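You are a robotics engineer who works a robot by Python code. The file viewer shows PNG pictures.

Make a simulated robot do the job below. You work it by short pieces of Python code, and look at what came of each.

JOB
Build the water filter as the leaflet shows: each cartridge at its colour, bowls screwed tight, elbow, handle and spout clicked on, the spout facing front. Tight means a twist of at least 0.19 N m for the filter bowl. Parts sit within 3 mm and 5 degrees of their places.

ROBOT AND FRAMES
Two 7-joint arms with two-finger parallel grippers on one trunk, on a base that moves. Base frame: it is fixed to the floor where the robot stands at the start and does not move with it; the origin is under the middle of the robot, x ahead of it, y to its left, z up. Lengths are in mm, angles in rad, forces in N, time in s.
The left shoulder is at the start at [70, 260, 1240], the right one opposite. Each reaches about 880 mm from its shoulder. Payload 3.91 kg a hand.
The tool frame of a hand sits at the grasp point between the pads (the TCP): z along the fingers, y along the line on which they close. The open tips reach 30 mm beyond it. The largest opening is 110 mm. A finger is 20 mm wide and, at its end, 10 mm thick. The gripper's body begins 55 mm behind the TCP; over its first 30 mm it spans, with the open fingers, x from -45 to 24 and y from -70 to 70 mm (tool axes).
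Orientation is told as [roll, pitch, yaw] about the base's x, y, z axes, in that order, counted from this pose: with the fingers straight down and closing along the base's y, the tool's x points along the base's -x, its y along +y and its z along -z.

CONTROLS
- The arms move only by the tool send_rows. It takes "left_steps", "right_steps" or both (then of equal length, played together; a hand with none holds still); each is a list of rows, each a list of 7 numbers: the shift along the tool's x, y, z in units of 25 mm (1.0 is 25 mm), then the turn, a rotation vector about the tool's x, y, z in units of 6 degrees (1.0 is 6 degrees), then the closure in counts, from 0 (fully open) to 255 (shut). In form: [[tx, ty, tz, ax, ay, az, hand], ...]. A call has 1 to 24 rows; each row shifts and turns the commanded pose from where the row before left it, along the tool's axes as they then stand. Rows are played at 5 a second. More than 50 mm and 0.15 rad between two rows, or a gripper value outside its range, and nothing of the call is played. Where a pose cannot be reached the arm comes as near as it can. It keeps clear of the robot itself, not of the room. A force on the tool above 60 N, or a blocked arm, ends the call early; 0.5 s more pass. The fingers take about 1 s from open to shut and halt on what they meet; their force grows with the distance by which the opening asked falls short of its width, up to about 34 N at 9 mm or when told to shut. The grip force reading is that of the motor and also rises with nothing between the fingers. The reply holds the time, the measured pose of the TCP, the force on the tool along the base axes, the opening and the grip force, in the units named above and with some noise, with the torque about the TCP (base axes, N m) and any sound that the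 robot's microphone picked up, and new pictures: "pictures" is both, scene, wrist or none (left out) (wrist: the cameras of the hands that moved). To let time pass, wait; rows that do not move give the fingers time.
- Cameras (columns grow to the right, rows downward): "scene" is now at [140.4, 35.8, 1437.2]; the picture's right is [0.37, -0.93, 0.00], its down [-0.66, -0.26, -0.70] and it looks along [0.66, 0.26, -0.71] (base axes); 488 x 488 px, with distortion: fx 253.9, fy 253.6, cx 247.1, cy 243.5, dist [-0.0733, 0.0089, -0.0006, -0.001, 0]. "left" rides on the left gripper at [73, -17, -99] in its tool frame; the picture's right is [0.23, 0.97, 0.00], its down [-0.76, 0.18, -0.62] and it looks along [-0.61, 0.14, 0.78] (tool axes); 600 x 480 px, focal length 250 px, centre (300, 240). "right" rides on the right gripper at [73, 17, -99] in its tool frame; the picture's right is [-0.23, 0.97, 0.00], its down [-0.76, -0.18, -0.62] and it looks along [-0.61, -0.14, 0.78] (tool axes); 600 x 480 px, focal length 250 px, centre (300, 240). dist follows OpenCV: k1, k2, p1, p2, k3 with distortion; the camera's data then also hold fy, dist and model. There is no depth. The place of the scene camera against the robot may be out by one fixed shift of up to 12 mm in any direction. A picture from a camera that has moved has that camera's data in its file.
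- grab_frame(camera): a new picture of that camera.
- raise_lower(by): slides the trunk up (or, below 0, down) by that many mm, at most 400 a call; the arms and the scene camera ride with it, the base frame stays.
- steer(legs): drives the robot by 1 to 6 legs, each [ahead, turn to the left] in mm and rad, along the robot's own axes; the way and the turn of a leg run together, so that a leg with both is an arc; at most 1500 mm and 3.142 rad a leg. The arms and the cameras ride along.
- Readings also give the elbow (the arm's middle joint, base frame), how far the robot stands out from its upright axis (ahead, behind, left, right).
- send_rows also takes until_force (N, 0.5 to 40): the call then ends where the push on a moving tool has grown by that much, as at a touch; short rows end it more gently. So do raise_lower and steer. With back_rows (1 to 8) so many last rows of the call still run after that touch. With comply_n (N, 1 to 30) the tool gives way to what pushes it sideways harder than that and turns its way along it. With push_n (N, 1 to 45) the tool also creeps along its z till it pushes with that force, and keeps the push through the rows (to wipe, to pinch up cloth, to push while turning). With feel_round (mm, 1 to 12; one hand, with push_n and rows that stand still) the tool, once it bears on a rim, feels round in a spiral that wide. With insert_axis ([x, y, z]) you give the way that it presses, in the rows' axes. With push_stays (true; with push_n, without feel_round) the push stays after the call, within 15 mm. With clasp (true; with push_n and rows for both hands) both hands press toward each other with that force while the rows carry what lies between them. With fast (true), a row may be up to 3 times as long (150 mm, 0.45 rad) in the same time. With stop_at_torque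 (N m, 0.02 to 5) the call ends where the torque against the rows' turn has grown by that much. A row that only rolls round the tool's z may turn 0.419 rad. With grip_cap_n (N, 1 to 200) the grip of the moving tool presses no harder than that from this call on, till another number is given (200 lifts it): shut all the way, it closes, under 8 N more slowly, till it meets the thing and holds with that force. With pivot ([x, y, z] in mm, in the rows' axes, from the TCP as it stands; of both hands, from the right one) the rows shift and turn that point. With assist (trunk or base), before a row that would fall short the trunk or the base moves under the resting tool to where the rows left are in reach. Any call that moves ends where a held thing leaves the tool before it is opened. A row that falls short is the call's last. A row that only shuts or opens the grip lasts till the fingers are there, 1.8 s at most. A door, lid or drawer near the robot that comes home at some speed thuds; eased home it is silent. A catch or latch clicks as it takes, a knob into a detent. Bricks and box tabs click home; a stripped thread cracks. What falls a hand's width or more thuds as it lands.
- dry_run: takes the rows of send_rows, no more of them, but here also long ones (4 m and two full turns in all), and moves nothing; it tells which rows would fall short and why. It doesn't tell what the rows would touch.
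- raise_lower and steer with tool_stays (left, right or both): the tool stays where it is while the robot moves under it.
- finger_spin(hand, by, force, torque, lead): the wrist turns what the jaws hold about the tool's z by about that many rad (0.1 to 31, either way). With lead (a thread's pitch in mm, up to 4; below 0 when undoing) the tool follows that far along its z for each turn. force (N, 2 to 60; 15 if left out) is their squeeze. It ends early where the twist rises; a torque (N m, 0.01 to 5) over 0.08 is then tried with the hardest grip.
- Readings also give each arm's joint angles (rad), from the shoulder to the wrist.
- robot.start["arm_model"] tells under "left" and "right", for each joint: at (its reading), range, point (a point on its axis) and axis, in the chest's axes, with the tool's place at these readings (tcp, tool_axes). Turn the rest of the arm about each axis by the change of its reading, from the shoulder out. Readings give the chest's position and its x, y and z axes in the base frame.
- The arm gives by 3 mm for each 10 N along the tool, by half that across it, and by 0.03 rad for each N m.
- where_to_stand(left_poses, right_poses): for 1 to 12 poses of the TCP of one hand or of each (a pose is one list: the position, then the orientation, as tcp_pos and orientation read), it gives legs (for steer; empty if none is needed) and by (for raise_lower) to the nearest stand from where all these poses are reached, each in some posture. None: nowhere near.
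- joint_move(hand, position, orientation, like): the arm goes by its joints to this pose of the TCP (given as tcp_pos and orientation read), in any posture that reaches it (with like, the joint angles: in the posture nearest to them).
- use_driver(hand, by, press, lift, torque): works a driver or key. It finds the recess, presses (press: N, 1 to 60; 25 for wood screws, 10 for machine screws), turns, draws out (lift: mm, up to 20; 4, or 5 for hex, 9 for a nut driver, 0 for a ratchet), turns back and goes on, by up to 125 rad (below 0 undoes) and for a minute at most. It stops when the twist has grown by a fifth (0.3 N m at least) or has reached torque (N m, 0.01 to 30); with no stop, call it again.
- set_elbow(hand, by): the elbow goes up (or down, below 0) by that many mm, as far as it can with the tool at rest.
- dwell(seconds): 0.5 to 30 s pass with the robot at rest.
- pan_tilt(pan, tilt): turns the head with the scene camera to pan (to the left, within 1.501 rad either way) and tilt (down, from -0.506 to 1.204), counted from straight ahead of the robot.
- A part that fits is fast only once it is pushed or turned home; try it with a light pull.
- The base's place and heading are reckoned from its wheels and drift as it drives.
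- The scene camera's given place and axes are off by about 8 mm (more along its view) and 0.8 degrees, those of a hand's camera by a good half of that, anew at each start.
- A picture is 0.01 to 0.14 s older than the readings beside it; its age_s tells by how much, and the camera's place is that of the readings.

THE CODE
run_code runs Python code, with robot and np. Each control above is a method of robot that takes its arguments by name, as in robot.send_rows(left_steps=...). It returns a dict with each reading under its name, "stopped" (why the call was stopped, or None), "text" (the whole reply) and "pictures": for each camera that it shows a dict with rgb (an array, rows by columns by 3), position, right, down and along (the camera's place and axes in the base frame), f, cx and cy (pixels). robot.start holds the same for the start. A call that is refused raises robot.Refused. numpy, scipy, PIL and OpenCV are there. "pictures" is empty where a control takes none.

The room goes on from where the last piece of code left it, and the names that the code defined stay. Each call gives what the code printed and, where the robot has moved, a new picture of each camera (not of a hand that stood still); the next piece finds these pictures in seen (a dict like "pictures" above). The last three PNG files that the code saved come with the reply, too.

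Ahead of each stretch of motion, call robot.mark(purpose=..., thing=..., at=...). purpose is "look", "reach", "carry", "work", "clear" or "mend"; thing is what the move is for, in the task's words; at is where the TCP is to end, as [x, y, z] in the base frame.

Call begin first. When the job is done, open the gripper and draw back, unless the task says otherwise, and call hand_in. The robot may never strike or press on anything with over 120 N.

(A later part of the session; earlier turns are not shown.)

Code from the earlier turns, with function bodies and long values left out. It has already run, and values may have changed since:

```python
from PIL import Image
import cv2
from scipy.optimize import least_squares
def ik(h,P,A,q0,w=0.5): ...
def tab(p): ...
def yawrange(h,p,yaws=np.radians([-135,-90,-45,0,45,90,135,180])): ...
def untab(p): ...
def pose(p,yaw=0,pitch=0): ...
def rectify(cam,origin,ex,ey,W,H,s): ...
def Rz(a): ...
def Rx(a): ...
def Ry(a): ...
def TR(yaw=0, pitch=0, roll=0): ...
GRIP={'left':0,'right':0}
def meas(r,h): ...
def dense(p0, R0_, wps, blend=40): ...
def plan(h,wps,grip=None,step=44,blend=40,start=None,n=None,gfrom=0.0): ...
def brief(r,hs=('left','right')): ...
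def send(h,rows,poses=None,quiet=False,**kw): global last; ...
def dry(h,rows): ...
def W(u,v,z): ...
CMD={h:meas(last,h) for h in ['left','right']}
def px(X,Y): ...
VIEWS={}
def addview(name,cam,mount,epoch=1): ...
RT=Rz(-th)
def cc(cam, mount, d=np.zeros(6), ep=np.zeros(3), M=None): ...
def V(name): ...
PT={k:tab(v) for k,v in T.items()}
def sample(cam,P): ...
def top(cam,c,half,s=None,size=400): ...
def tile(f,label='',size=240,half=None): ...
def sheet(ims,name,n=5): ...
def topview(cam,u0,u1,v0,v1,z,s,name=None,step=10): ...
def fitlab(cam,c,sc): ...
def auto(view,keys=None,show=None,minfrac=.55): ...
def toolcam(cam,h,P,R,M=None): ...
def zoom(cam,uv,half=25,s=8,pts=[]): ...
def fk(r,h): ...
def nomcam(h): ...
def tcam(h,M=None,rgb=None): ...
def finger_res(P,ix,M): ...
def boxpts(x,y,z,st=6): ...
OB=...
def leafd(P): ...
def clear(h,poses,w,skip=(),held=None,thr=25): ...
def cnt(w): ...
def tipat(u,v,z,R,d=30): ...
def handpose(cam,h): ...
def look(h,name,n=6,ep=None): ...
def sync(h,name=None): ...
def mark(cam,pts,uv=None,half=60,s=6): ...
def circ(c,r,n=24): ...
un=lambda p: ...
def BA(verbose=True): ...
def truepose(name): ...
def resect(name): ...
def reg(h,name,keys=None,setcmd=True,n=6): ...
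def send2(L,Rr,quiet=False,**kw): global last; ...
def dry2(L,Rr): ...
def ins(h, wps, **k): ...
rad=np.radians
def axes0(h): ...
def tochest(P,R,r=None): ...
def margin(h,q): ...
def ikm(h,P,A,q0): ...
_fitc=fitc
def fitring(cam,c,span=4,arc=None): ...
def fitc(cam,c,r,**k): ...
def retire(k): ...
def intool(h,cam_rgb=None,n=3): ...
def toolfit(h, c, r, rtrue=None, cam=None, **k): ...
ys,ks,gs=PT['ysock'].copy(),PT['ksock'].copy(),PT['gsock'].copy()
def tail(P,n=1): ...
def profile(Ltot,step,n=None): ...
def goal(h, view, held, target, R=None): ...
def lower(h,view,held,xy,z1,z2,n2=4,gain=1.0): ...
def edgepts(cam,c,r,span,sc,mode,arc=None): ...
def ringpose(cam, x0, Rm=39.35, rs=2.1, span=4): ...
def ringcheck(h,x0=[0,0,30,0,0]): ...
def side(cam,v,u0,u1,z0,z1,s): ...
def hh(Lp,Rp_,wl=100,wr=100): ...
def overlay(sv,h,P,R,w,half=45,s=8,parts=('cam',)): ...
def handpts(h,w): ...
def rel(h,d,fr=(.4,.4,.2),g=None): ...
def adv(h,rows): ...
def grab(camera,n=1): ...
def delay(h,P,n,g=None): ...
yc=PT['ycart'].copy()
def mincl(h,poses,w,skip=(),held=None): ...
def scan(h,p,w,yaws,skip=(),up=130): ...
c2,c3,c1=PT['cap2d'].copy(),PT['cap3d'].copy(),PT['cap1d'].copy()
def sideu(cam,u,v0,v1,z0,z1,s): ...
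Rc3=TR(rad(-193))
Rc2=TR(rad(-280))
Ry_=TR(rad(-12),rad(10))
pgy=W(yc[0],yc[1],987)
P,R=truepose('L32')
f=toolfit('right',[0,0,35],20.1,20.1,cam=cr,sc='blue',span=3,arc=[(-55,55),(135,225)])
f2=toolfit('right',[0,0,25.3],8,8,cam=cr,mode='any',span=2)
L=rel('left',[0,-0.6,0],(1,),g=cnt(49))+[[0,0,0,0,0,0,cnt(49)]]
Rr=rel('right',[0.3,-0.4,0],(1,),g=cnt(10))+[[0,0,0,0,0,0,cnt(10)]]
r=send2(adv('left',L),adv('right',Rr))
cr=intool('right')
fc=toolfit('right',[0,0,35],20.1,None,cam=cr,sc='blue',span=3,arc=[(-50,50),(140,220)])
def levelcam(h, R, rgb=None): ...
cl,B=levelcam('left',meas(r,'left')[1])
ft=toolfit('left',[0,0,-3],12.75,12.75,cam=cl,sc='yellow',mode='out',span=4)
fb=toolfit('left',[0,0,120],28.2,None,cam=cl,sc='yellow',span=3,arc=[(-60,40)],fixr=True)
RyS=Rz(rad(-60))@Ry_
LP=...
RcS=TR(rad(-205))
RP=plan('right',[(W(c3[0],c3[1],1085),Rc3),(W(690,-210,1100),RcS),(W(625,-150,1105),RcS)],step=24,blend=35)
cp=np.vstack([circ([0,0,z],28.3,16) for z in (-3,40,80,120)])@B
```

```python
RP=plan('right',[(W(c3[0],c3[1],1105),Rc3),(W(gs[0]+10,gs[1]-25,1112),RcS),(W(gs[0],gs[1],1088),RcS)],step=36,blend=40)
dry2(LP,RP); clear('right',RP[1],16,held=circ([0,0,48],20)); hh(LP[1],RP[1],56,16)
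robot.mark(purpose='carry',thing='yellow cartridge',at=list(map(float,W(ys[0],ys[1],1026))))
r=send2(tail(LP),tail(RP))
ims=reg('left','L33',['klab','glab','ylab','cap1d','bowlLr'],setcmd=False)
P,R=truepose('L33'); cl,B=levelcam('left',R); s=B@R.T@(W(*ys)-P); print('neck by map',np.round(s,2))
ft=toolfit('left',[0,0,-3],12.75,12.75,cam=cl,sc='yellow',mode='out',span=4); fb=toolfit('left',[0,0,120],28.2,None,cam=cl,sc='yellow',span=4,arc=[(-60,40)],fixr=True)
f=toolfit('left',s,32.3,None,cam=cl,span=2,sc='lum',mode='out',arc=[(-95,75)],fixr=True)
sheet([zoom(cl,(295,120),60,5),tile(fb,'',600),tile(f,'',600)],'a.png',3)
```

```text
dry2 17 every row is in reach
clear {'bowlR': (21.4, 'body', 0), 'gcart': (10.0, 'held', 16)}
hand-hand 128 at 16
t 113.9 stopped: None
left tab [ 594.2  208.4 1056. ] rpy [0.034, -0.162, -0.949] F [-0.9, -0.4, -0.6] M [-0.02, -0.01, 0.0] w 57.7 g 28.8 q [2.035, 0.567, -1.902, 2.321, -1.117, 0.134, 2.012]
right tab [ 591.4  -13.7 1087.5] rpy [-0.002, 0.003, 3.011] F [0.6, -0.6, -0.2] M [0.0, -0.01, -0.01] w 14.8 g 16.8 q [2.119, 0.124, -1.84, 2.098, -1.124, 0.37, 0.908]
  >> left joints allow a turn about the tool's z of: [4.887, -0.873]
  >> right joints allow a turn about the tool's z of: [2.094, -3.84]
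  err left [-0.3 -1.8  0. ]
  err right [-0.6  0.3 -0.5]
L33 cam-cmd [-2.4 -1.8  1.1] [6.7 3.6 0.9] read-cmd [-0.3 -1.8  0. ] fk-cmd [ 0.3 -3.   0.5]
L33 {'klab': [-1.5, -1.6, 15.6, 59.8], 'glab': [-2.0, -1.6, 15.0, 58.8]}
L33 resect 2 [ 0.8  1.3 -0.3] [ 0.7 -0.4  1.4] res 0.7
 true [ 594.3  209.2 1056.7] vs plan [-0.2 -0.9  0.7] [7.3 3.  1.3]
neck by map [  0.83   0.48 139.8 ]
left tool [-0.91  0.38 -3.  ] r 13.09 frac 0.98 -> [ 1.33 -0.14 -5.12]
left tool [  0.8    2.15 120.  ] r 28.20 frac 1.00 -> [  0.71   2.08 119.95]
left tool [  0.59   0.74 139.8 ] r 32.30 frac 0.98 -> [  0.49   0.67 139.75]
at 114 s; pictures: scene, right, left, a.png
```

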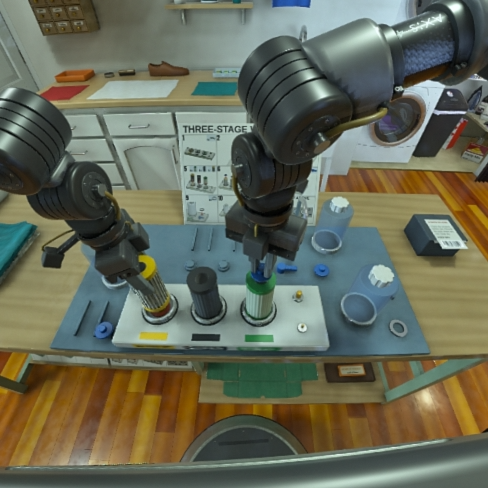

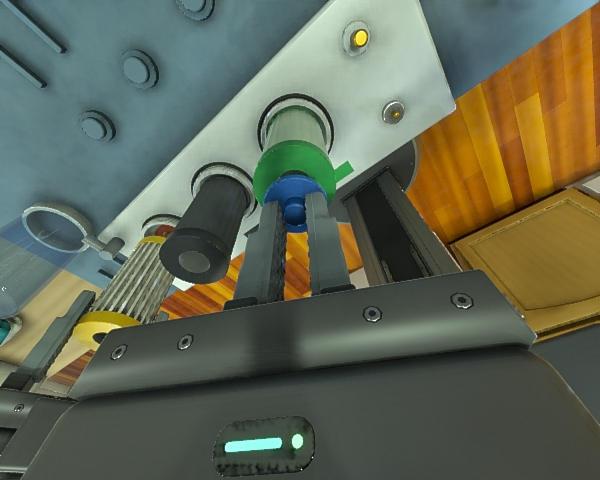

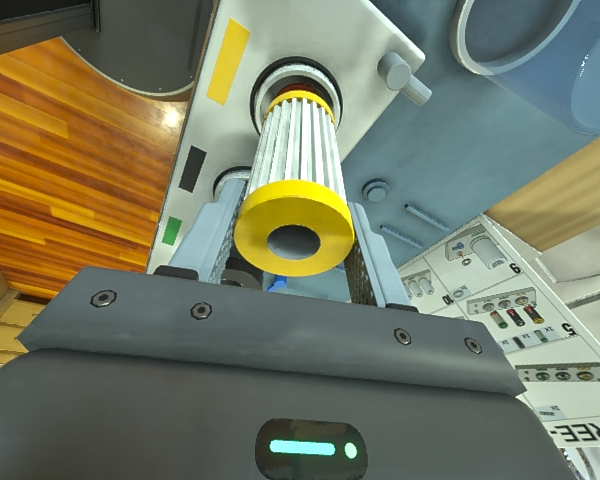

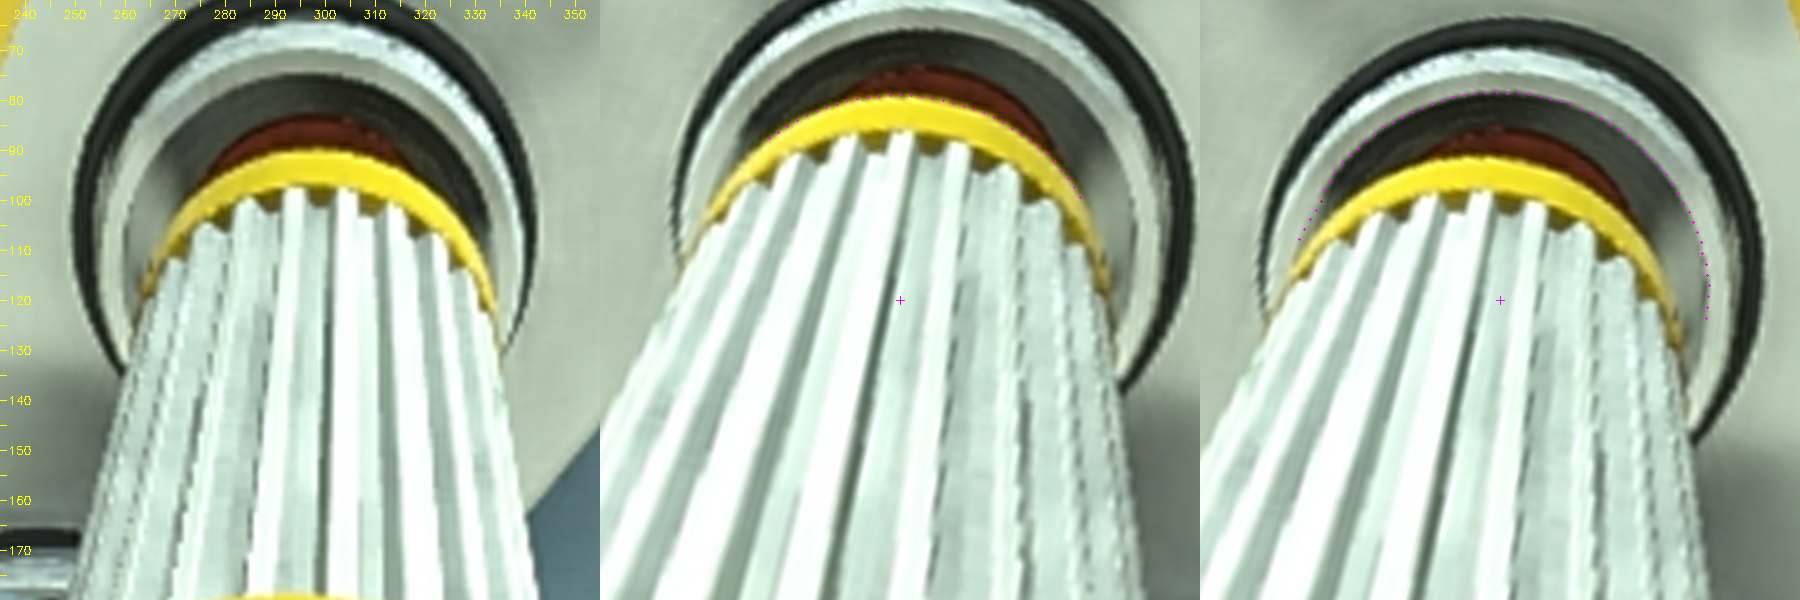

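```python
L=rel('left',B.T@[-0.2,-1.1,7],(.5,.5))+rel('left',B.T@[0,0,27],[1/6]*6)
r=send('left',*adv('left',L),until_force=5)
ims=reg('left','L34',['klab','glab','ylab','cap1d','bowlLr'],setcmd=False)
P,R=truepose('L34'); cl,B=levelcam('left',R); ft=toolfit('left',[0,0,-3],12.75,12.75,cam=cl,sc='yellow',mode='out',span=4)
Image.fromarray(zoom(cl,(295,120),60,6)).save('a.png')
cr=intool('right'); fc=toolfit('right',[0,0,35],20.4,None,cam=cr,sc='blue',span=3,arc=[(-50,50),(165,195)],fixr=True)
ft=toolfit('right',[0,0,58.5+6.5],28.3,None,cam=cr,sc='green',span=4,arc=[(-50,70)],fixr=True)
look('right','R34'); P,R=truepose('R34'); print('by map',np.round(R.T@(W(gs[0],gs[1],1029.3)-P),1))
sheet([zoom(cr,(295,180),60,5),tile(ft,'',600),tile(fc,'',600)],'b.png',3)
```

```text
t 116.3 stopped: stopped in row 8 (left hand): the force on the tool changed by as much as was asked; the commanded pose now lies on the row's line, as far along as the tool got
left tab [ 594.8  207.4 1025.1] rpy [0.033, -0.164, -0.948] F [0.2, 0.4, -0.1] M [-0.05, 0.03, -0.05] w 57.5 g 28.5 q [1.955, 0.557, -1.929, 2.318, -1.11, 0.044, 1.998]
  >> left joints allow a turn about the tool's z of: [4.887, -0.873]
  >> stopped in row 8 (left hand): the force on the tool changed by as much as was asked; the commanded pose now lies on the row's line, as far along as the tool got
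  err [ 1.2 -1.9  3.1] [0.003 0.007 0.001]
L34 cam-cmd [-2.  -0.2  0.4] [2.8 0.2 1.7] read-cmd [0. 0. 0.] fk-cmd [-1.5 -0.2 -1.3]
L34 {'klab': [0.1, -1.9, 15.7, 59.8], 'glab': [-0.1, -2.0, 15.1, 58.8]}
L34 resect 2 [-0.5  1.1 -0.4] [0.5 0.2 0.4] res 0.6
 true [ 593.6  208.3 1025. ] vs plan [-1.2  0.9 -0.1] [3.3 0.2 1.1]
left tool [-0.95  0.35 -3.  ] r 13.11 frac 0.92 -> [ 1.42 -0.19 -5.24]
right tool [ 0.48  0.2  35.  ] r 20.40 frac 0.93 -> [ 0.31  0.11 35.22]
right tool [ 2.74 -0.21 65.  ] r 28.30 frac 0.65 -> [ 2.57 -0.3  65.22]
R34 cam-cmd [-1.4 -2.5  0.5] [ 1.2 -0.7 -2.7] read-cmd [-0.6 -0.  -0.4] fk-cmd [-1.6 -0.3 -0.9]
by map [-0.6 -2.9 59.4]
at 116 s; pictures: scene, left, a.png, b.png
```

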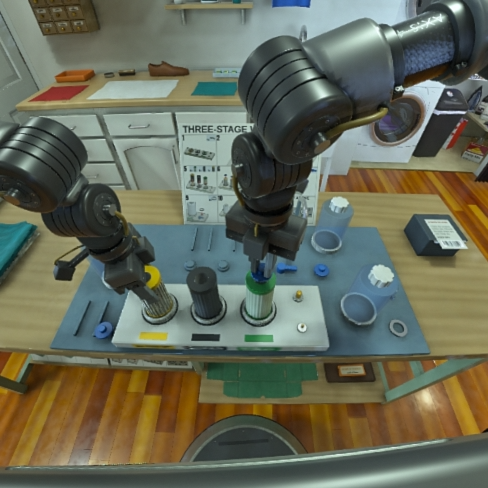

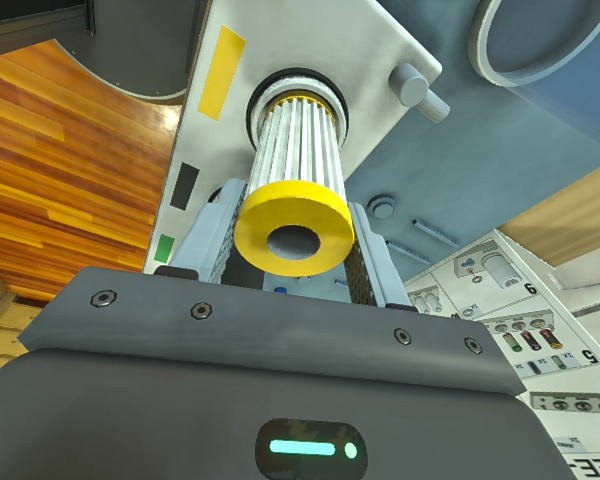

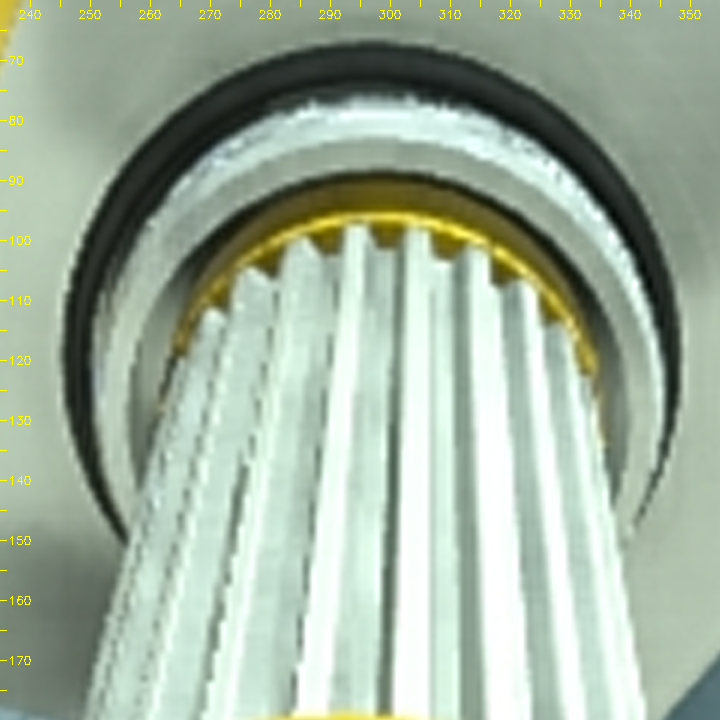

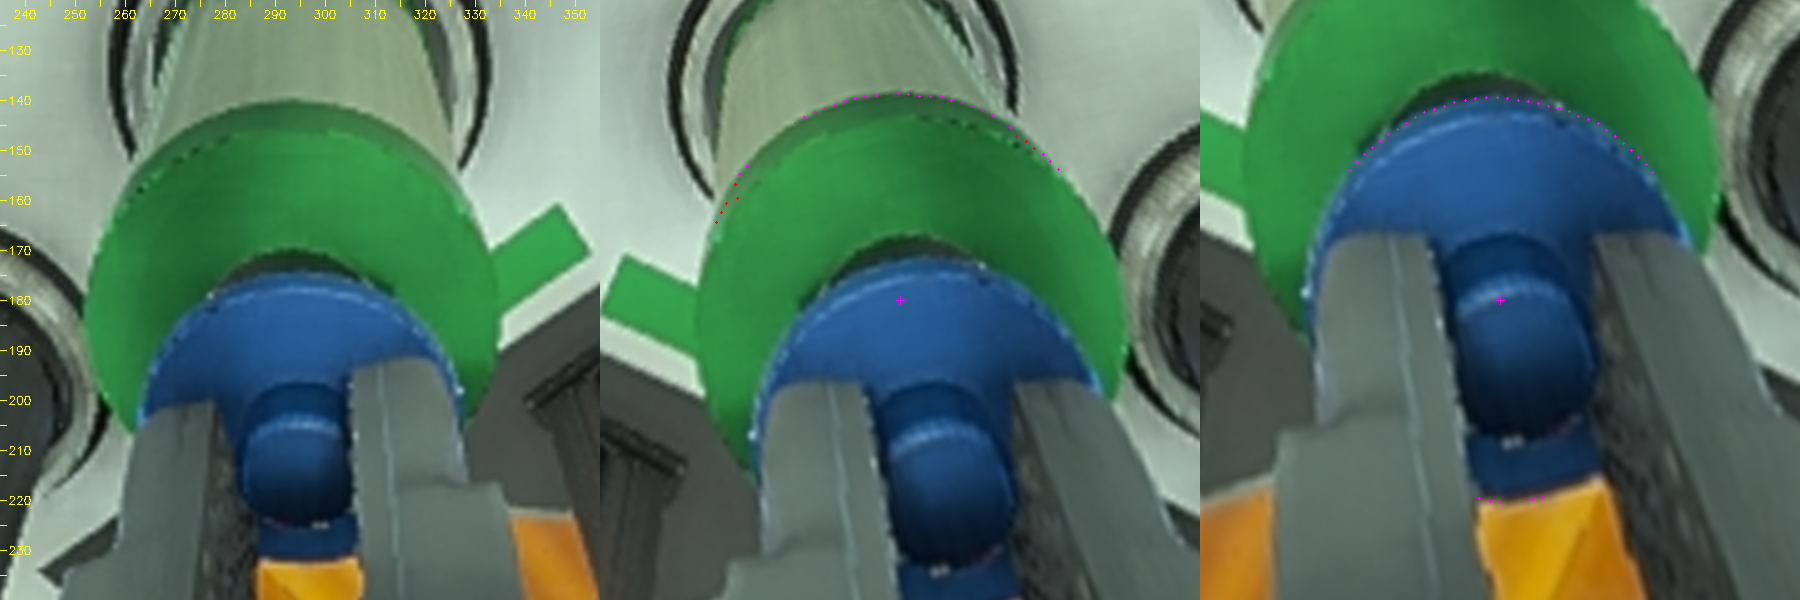

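```python
def multifit(cam,c,arcs,z_free=True):
    # concentric level circles on one plane: arcs = (radius, score, mode, arc list)
    UV=[];RR=[]
    for r_,sc_,md,arc in arcs:
        f=_fitc(cam,np.array(c,float),r_,span=3,sc=sc_,mode=md,arc=arc,fixr=True)
        if f is None: continue
        Q=f['Q'][f['inl']]; UV.append(np.c_[Q,np.full(len(Q),c[2])]); RR+= [r_]*len(Q)
    X=np.vstack(UV); RR=np.array(RR); o=cam['position']
    def f(x):
        Y=o+(X-o)*((x[2]-o[2])/(c[2]-o[2])); return np.r_[np.linalg.norm(Y[:,:2]-x[:2],axis=1)-RR,(x[2]-c[2])*(0.15 if z_free else 10)]
    s=least_squares(f,np.array(c,float),loss='soft_l1',f_scale=.2); print('multifit',np.round(s.x,2),len(RR),round(np.median(np.abs(s.fun)),2)); return s.x
x=multifit(cr,[1,0,58.5],[(28.2,'green','in',[(85,125),(265,300)]),(12.8,'green','out',[(-35,35)])])
```

```text
multifit [ 2.   -0.86 56.88] 37 0.04
at 116 s; pictures: none, as the robot has not moved
```

```python
robot.mark(purpose='carry',thing='cap',at=list(map(float,W(gs[0],gs[1],1066))))
Rr=rel('right',[1.5,-0.9,6],(.5,.5))+rel('right',[0,0,18],[1/5]*5)
L=[[0,0,0,0,0,0,cnt(78)]]*2
r=send2(adv('left',L),adv('right',Rr),until_force=4)
cr=intool('right'); x=multifit(cr,[0.4,0,36.7],[(28.2,'green','in',[(60,125),(255,320)])])
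fc=toolfit('right',[0,0,35],20.4,None,cam=cr,sc='blue',span=3,arc=[(-50,50),(165,195)],fixr=True)
Image.fromarray(zoom(cr,(295,195),60,6)).save('a.png')
```

```text
t 118.5 stopped: stopped in row 7 (right hand): the force on the tool changed by as much as was asked; the commanded pose now lies on the row's line, as far along as the tool got
left tab [ 595.   207.5 1024.8] rpy [0.033, -0.164, -0.948] F [0.3, 0.1, 0.9] M [0.0, -0.01, 0.02] w 78.4 g 0.1 q [1.955, 0.557, -1.929, 2.318, -1.11, 0.044, 1.997]
right tab [ 593.   -13.3 1066.4] rpy [-0.002, 0.003, 3.011] F [0.4, 0.1, 0.8] M [0.02, -0.02, 0.01] w 14.8 g 16.9 q [2.072, 0.113, -1.864, 2.096, -1.121, 0.316, 0.904]
  >> left joints allow a turn about the tool's z of: [4.887, -0.873]
  >> right joints allow a turn about the tool's z of: [2.094, -3.84]
  >> stopped in row 7 (right hand): the force on the tool changed by as much as was asked; the commanded pose now lies on the row's line, as far along as the tool got
  err left [ 0.1  0.1 -0.3]
  err right [-0.7  0.4  2.4]
multifit [ 1.48  0.59 35.31] 18 0.07
right tool [3.0e-02 4.0e-02 3.5e+01] r 20.40 frac 0.89 -> [-0.14 -0.05 35.22]
at 118 s; pictures: scene, right, left, a.png
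```

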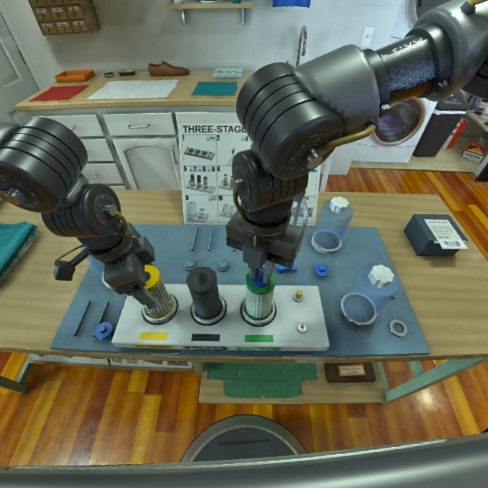

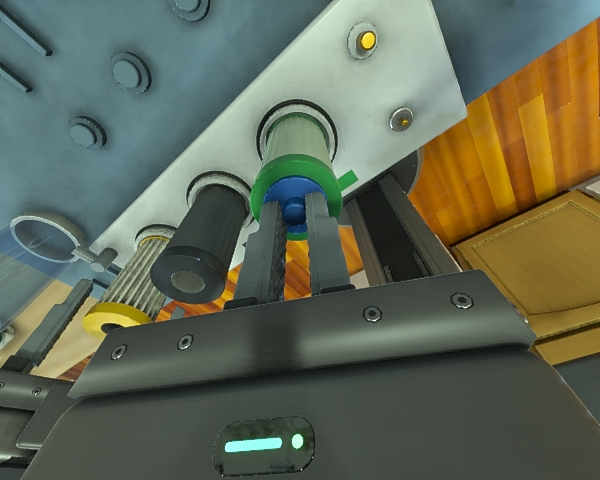

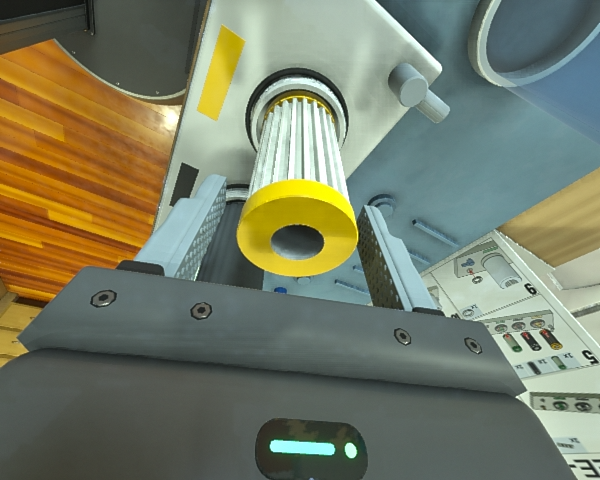

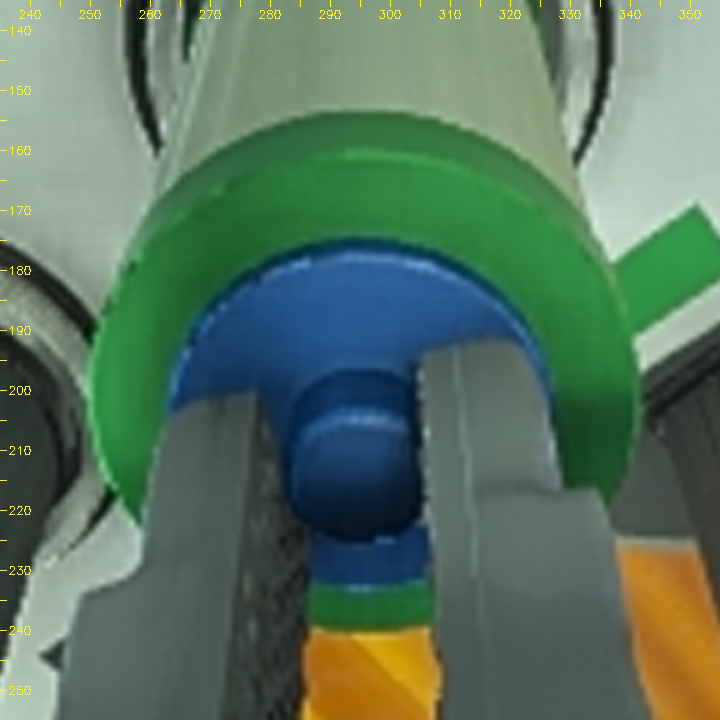

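```python
OB['ycart']=[(ys[0],ys[1],28.5,903,1030)]; OB['gcart'].append((gs[0],gs[1],20,1030,1042))
CMD['right']=(W(592.7,-13.8,1066.4),RcS); CMD['left']=(W(594.3,208.5,1025),RyS)
GRIP['right']=cnt(34)
Rc1=TR(rad(-85))
RP=delay('right',plan('right',[(W(gs[0],gs[1]-5,1105),RcS),(W(c2[0]-8,c2[1]+5,1110),Rc2),(W(c2[0],c2[1],1040),Rc2),(W(c2[0],c2[1],935),Rc2)],step=42,blend=30),1)
LP=plan('left',[(W(ys[0]-3,ys[1]+8,1095),RyS),(W(c1[0]+3,c1[1]-10,1080),Rc1),(W(c1[0],c1[1],935),Rc1)],step=34,blend=35,grip=cnt(34),gfrom=.4)
dry2(LP,RP); clear('left',LP[1][:6],78); clear('left',LP[1][6:],60); clear('right',RP[1]+[(W(c2[0],c2[1],915),Rc2)],34); hh(LP[1],RP[1],78,34)
```

```text
dry2 20 every row is in reach
clear {'ycart': (9.9, 'finger', 1)}
clear {}
clear {'bowlR': (23.5, 'cam', 20), 'bowlB': (14.1, 'body', 18), 'spout': (17.0, 'body', 16.5), 'gcart': (-3.4, 'finger', 0)}
hand-hand 128 at 0
at 118 s; pictures: scene
```

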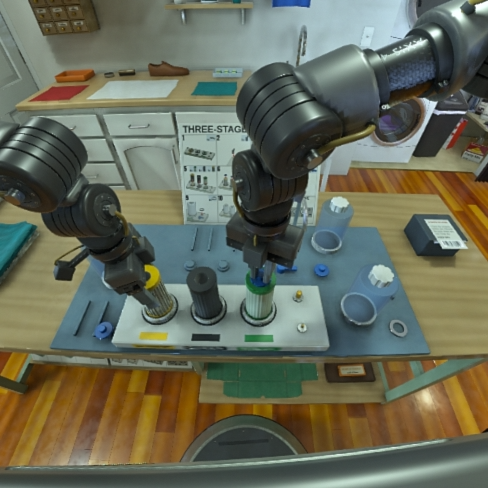

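```python
robot.mark(purpose='reach',thing='caps',at=list(map(float,W(c2[0],c2[1],915))))
r=send2(tail(LP),tail(RP))
ims=reg('left','L35',['cap1d','ylab'],setcmd=False)+reg('right','R35',['cap2d'],setcmd=False)
fl=toolfit('left',[0,0,55],20.3,20.3,sc='blue',span=4); fr=toolfit('right',[0,0,55],20.3,20.3,sc='blue',span=4)
```

```text
t 122.8 stopped: None
left tab [544.8 337.5 934.6] rpy [-0.009, 0.008, -1.171] F [0.3, 1.4, 0.7] M [0.0, 0.01, -0.03] w 34.8 g 0.1 q [1.826, 0.803, -2.143, 2.351, -1.178, -0.131, 1.504]
right tab [ 717.1 -186.   933.7] rpy [-0.002, 0.004, 1.7] F [0.4, -0.2, -1.2] M [-0.01, 0.01, 0.0] w 33.7 g 0.1 q [1.803, 0.475, -2.133, 1.799, -1.089, 0.099, 1.527]
  >> left joints allow a turn about the tool's z of: [4.363, -1.396]
  >> right joints allow a turn about the tool's z of: [1.571, -4.538]
  err left [-3.5 -0.1 -0.4]
  err right [-1.8  1.2 -1.3]
L35 cam-cmd [-3.9 -0.1  0.4] [5.5 9.  2.2] read-cmd [-3.5 -0.1 -0.4] fk-cmd [-3.1 -0.7  0.3]
L35 {'cap1d': [0.16, 0.09, 20.37, 0.72]}
L35 resect 1 [-0.1 -0.1  0. ] [-0.  0. -0.] res 0.0
 true [545.3 337.2 935.4] vs plan [-3.  -0.4  0.4] [5.5 9.  1.2]
R35 cam-cmd [-0.7  0.4 -0.4] [-0.6 -1.2 -4.4] read-cmd [-1.8  1.2 -1.3] fk-cmd [-0.9  0.4 -1.5]
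R35 {'cap2d': [1.17, -0.73, 20.17, 0.79]}
R35 resect 1 [-1.2  0.3  0. ] [0.1 0.4 0.2] res 0.3
 true [ 717.5 -186.8  934.9] vs plan [-1.5  0.4 -0.1] [-0.4 -0.9 -5.2]
left tool [ 0.14  3.55 55.  ] r 20.31 frac 0.72 -> [ 0.08  3.47 54.87]
right tool [ 0.25 -1.47 55.  ] r 20.21 frac 0.79 -> [-0.26 -1.66 55.91]
at 123 s; pictures: scene, right, left
```

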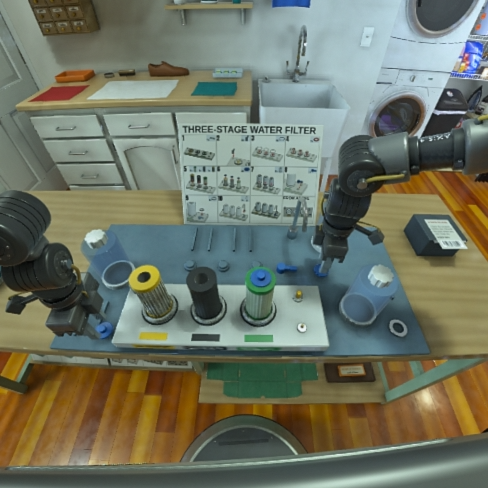

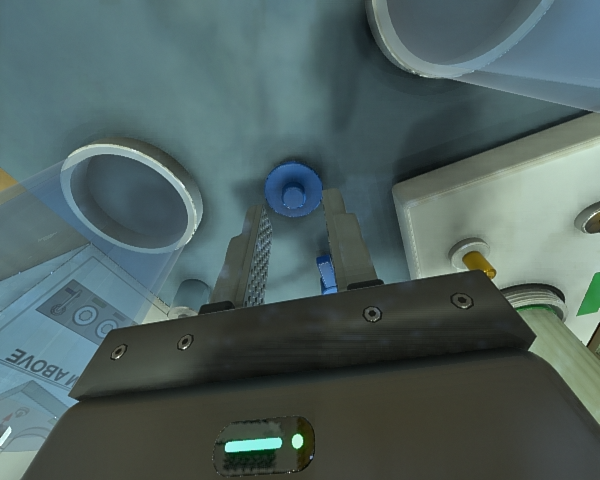

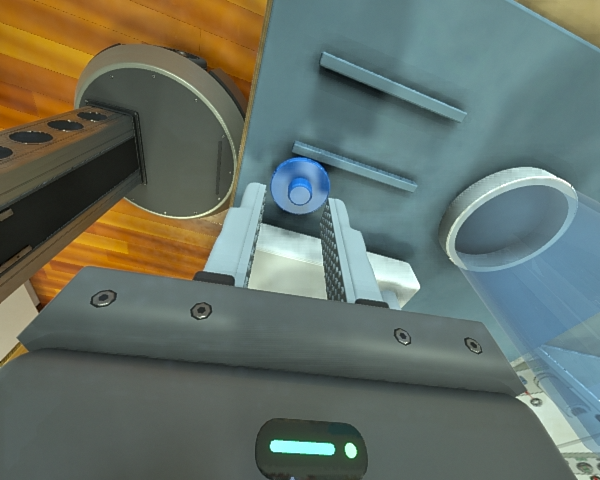

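```python
def relr(h,d,rv,fr,g=None):
    # shift in tool axes plus a small turn given in table axes (rad)
    w=CMD[h][1].T@(RT.T@np.array(rv,float)); rows=rel(h,d,fr,g)
    for row,a in zip(rows,fr): row[3:6]=map(float,w*a/np.radians(6))
    return rows
L=relr('left',[0.1,2.6,19.6],[-.004,-.007,0],(.25,.3,.25,.14,.06))+[[0,0,0,0,0,0,cnt(34)]]+[[0,0,0,0,0,0,cnt(10)]]*2
Rr=rel('right',[0,-1.0,20.3],(.25,.3,.25,.14,.06))+[[0,0,0,0,0,0,cnt(34)]]+[[0,0,0,0,0,0,cnt(10)]]*2
r=send2(adv('left',L),adv('right',Rr))
CAP={}
ims=[]
for h in ['left','right']:
    c=intool(h); CAP[h]=toolfit(h,[0,0,35],20.4,None,cam=c,sc='blue',span=3,arc=[(-50,50),(168,192)],fixr=True); ims.append(zoom(c,(295,200),50,6))
sheet(ims,'a.png',2)
retire('cap1d'); retire('cap2d')
CMD['left']=(W(c1[0],c1[1],915.2),Rc1); CMD['right']=(W(c2[0],c2[1],914.7),Rc2)
RkC=TR(rad(-235)); RyC=TR(rad(-85))
RP=plan('right',[(W(c2[0],c2[1],1115),Rc2),(W(650,-20,1125),TR(rad(-250))),(W(ks[0]+3,ks[1]-8,1118),RkC),(W(ks[0],ks[1],1088),RkC)],step=42,blend=40)
LP=plan('left',[(W(c1[0],c1[1],1075),Rc1),(W(565,320,1110),RyC)],step=20,blend=30)
dry2(LP,RP); clear('right',RP[1],16,held=circ([0,0,48],20)); clear('left',LP[1],16,held=circ([0,0,48],20)); hh(LP[1],RP[1],16,16)
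```

```text
t 124.9 stopped: None
left tab [550.3 337.8 915.3] rpy [-0.001, 0.007, -1.172] F [0.3, 0.8, -0.3] M [-0.01, -0.02, -0.02] w 14.8 g 19.6 q [1.766, 0.801, -2.15, 2.306, -1.157, -0.183, 1.461]
right tab [ 719.  -186.2  913.2] rpy [0.0, -0.002, 1.701] F [0.3, 0.9, -0.3] M [-0.01, 0.02, 0.01] w 14.7 g 17.8 q [1.758, 0.473, -2.14, 1.772, -1.066, 0.07, 1.504]
  >> left joints allow a turn about the tool's z of: [4.363, -1.396]
  >> right joints allow a turn about the tool's z of: [1.571, -4.538]
  err left [-0.7 -0.1 -0.1]
  err right [-1.   1.2 -1.5]
left tool [-1.6  -0.05 35.  ] r 20.40 frac 0.81 -> [-1.7  -0.12 34.95]
right tool [9.0e-02 2.0e-02 3.5e+01] r 20.40 frac 0.67 -> [-0.08 -0.08 35.22]
dry2 16 every row is in reach
clear {'bowlB': (14.1, 'body', 0), 'spout': (17.0, 'body', 0), 'kcart': (10.0, 'held', 15)}
clear {}
hand-hand 105 at 15
at 125 s; pictures: scene, right, left, a.png
```

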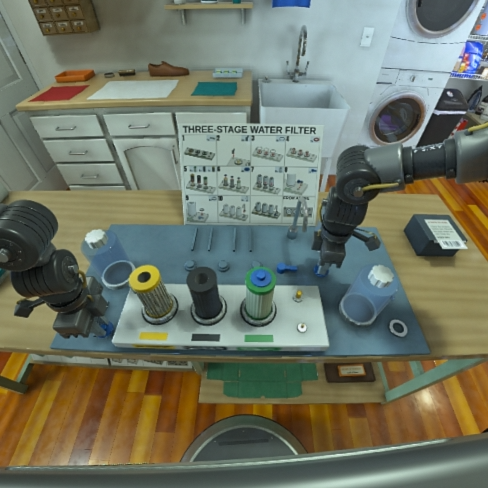

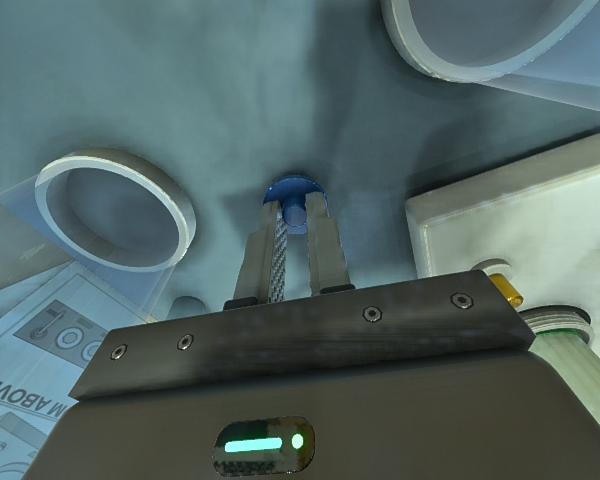

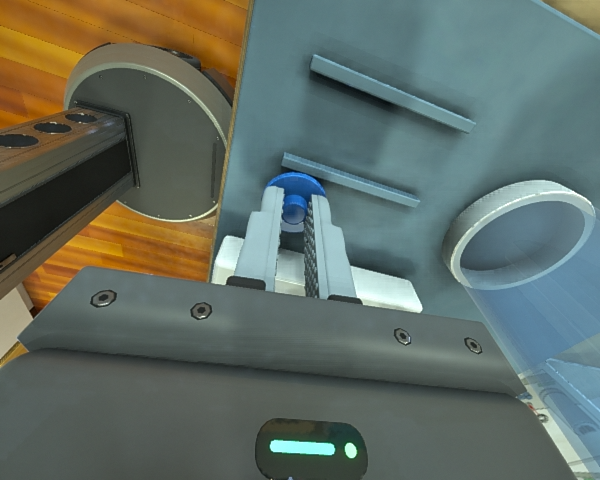

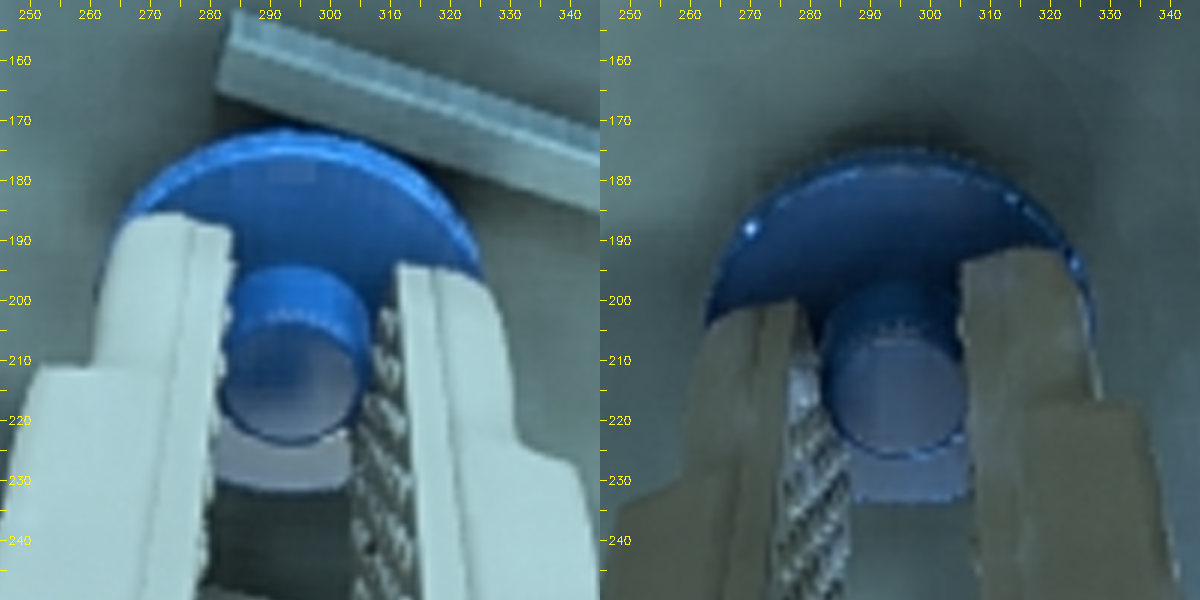

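```python
robot.mark(purpose='carry',thing='caps',at=list(map(float,W(ks[0],ks[1],1066))))
r=send2(LP,tail(RP))
ims=reg('right','R36',['klab','glab','ylab','bowlLr'],setcmd=False); P,R=truepose('R36'); s=R.T@(W(ks[0],ks[1],1029.3)-P); print('by map',np.round(s,1))
cr=intool('right'); fc=toolfit('right',[0,0,35],20.4,None,cam=cr,sc='blue',span=3,arc=[(-50,50),(168,192)],fixr=True)
x=multifit(cr,s,[(28.2,'dark','in',[(85,125),(262,300)])],z_free=False)
im,sc=top(cr,x,40,size=720); cv2.circle(im,(360,360),int(28.2*sc),(255,0,255),1); cv2.circle(im,(360,360),int(12.8*sc),(255,0,255),1)
Image.fromarray(np.clip(255*(im/255.)**.6,0,255).astype(np.uint8)).save('a.png')
```

```text
t 128.8 stopped: None
left tab [ 566.   319.7 1109.9] rpy [-0.001, 0.007, -1.172] F [-0.7, -0.4, 1.0] M [0.0, -0.01, -0.02] w 14.8 g 18.5 q [2.295, 0.761, -2.032, 2.349, -1.265, 0.405, 1.564]
right tab [ 594.6   99.5 1087.3] rpy [-0.004, 0.001, 2.486] F [0.1, 0.2, 0.2] M [0.01, -0.02, 0.01] w 14.7 g 17.5 q [2.122, -0.164, -1.838, 1.761, -1.108, 0.464, 1.412]
  >> left joints allow a turn about the tool's z of: [4.538, -1.396]
  >> right joints allow a turn about the tool's z of: [1.571, -3.142]
  err left [ 1.  -0.3 -0.1]
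  err right [ 1.4  1.4 -0.7]
R36 cam-cmd [3.  0.4 0.8] [ 1.8 -0.5 -7.6] read-cmd [ 1.4  1.4 -0.7] fk-cmd [ 0.9  0.8 -0.9]
R36 {'klab': [1.1, -0.1, 15.6, 59.7], 'bowlLr': [2.29, 0.13, 37.03, 1.0]}
R36 resect 2 [-1.1  0.1 -0.5] [-0.3  0.6  1.7] res 0.9
 true [ 595.7   98.3 1088.5] vs plan [2.5 0.2 0.5] [ 1.7  0.2 -6.8]
by map [-1.1  2.2 59.2]
right tool [ 0.37  0.17 35.  ] r 20.40 frac 0.81 -> [ 0.21  0.07 35.22]
multifit [-1.58  2.2  59.21] 16 0.16
at 129 s; pictures: scene, right, left, a.png
```

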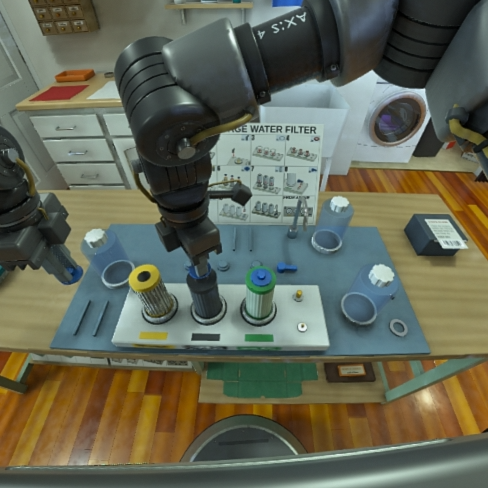

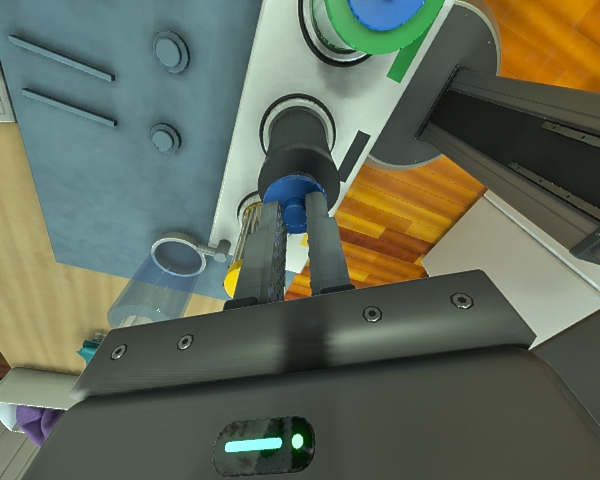

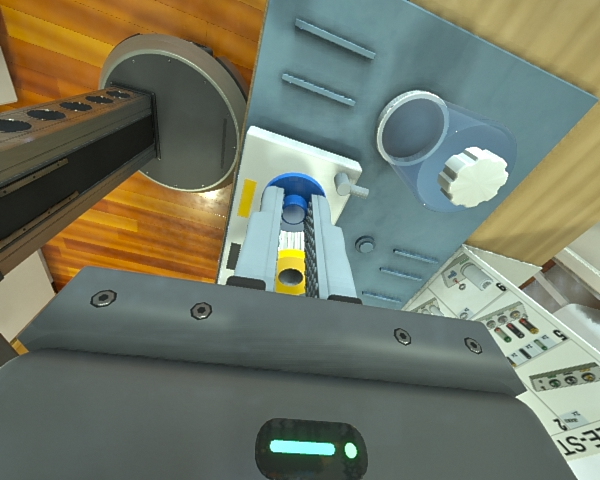

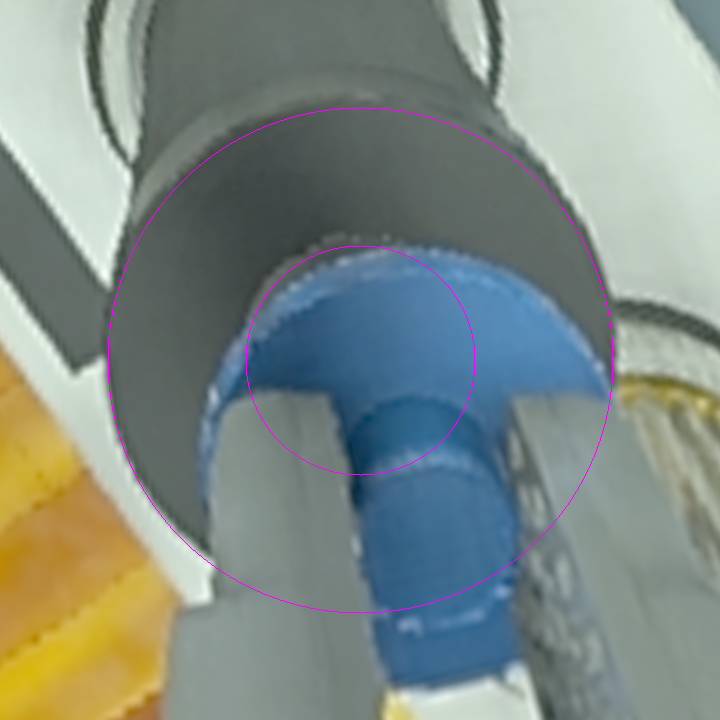

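```python
Rr=rel('right',[-0.6,1.6,6],(.5,.5))+rel('right',[0,0,19],[1/5]*5)
r=send('right',*adv('right',Rr),until_force=4)
cr=intool('right'); x=multifit(cr,[0.2,0,36.7],[(28.2,'dark','in',[(80,125),(255,300)])],z_free=False)
fc=toolfit('right',[0,0,35],20.4,None,cam=cr,sc='blue',span=3,arc=[(-50,50),(168,192)],fixr=True)
Image.fromarray(zoom(cr,(295,195),60,6)).save('a.png')
```

```text
t 130.4 stopped: None
right tab [ 592.6   97.8 1064.9] rpy [0.0, -0.005, 2.487] F [-1.1, 0.1, 4.3] M [0.01, 0.07, 0.0] w 14.7 g 17.9 q [2.075, -0.169, -1.859, 1.778, -1.096, 0.408, 1.426]
  >> right joints allow a turn about the tool's z of: [1.571, -3.142]
  err [1.  0.1 1.9] [ 0.003  0.004 -0.005]
multifit [ 0.07  0.51 36.7 ] 14 0.05
right tool [ 0.26  0.31 35.  ] r 20.40 frac 0.74 -> [ 0.09  0.22 35.22]
at 130 s; pictures: scene, right, a.png
```

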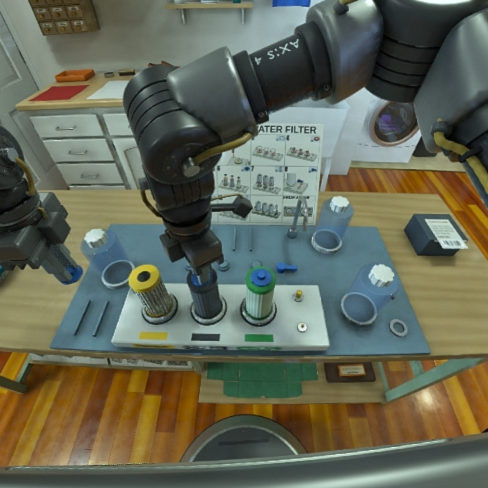

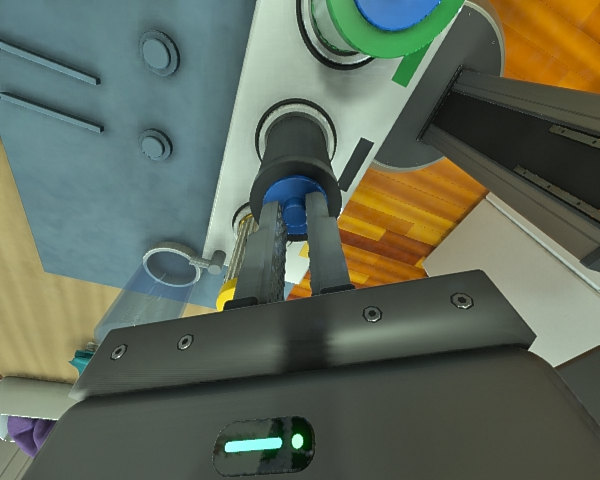

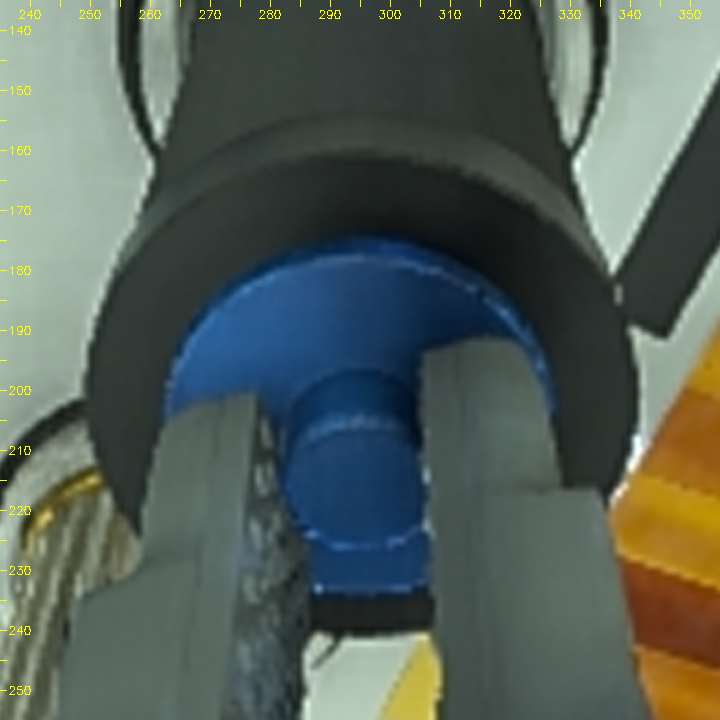

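```python
look('left','L37'); auto('L37',['bowlLr','ylab']); resect('L37')
ims=[]
for v,k in [('L37','bowlLr'),('L29','bowlLr'),('R6','bowlLr'),('L0','bowlLr'),('R1','bowlRr'),('R3','bowlRr'),('R0','bowlRr'),('S11','bowlRr')]:
    cam=V(v); p=PT[k]; c=np.array([p[0],p[1],1025.])
    im,sc=top(cam,c,50,size=400)
    for rr in (22,): cv2.circle(im,(200,200),int(rr*sc),(255,0,255),1)
    cv2.putText(im,v,(3,14),0,.5,(255,255,255),1); ims.append(im)
sheet(ims,'a.png',4)
p=PT['bowlRr']; sheet([side(V('R1'),p[1],540,680,860,1050,4),side(V('R35'),p[1],540,680,860,1050,4),side(V('S11'),p[1],540,680,860,1050,4)],'b.png',3)
```

```text
L37 cam-cmd [ 0.3 -1.   0.3] [6.5 0.9 3.2] read-cmd [ 0.8 -1.9 -0.6] fk-cmd [ 0.8 -1.2 -0.7]
L37 {'bowlLr': [-0.05, -1.32, 37.02, 0.96], 'ylab': [-0.6, -1.4, 14.6, 58.6]}
L37 resect 2 [ 0.1  0.9 -0.4] [0.7 0.2 0.7] res 0.4
at 130 s; pictures: a.png, b.png
```

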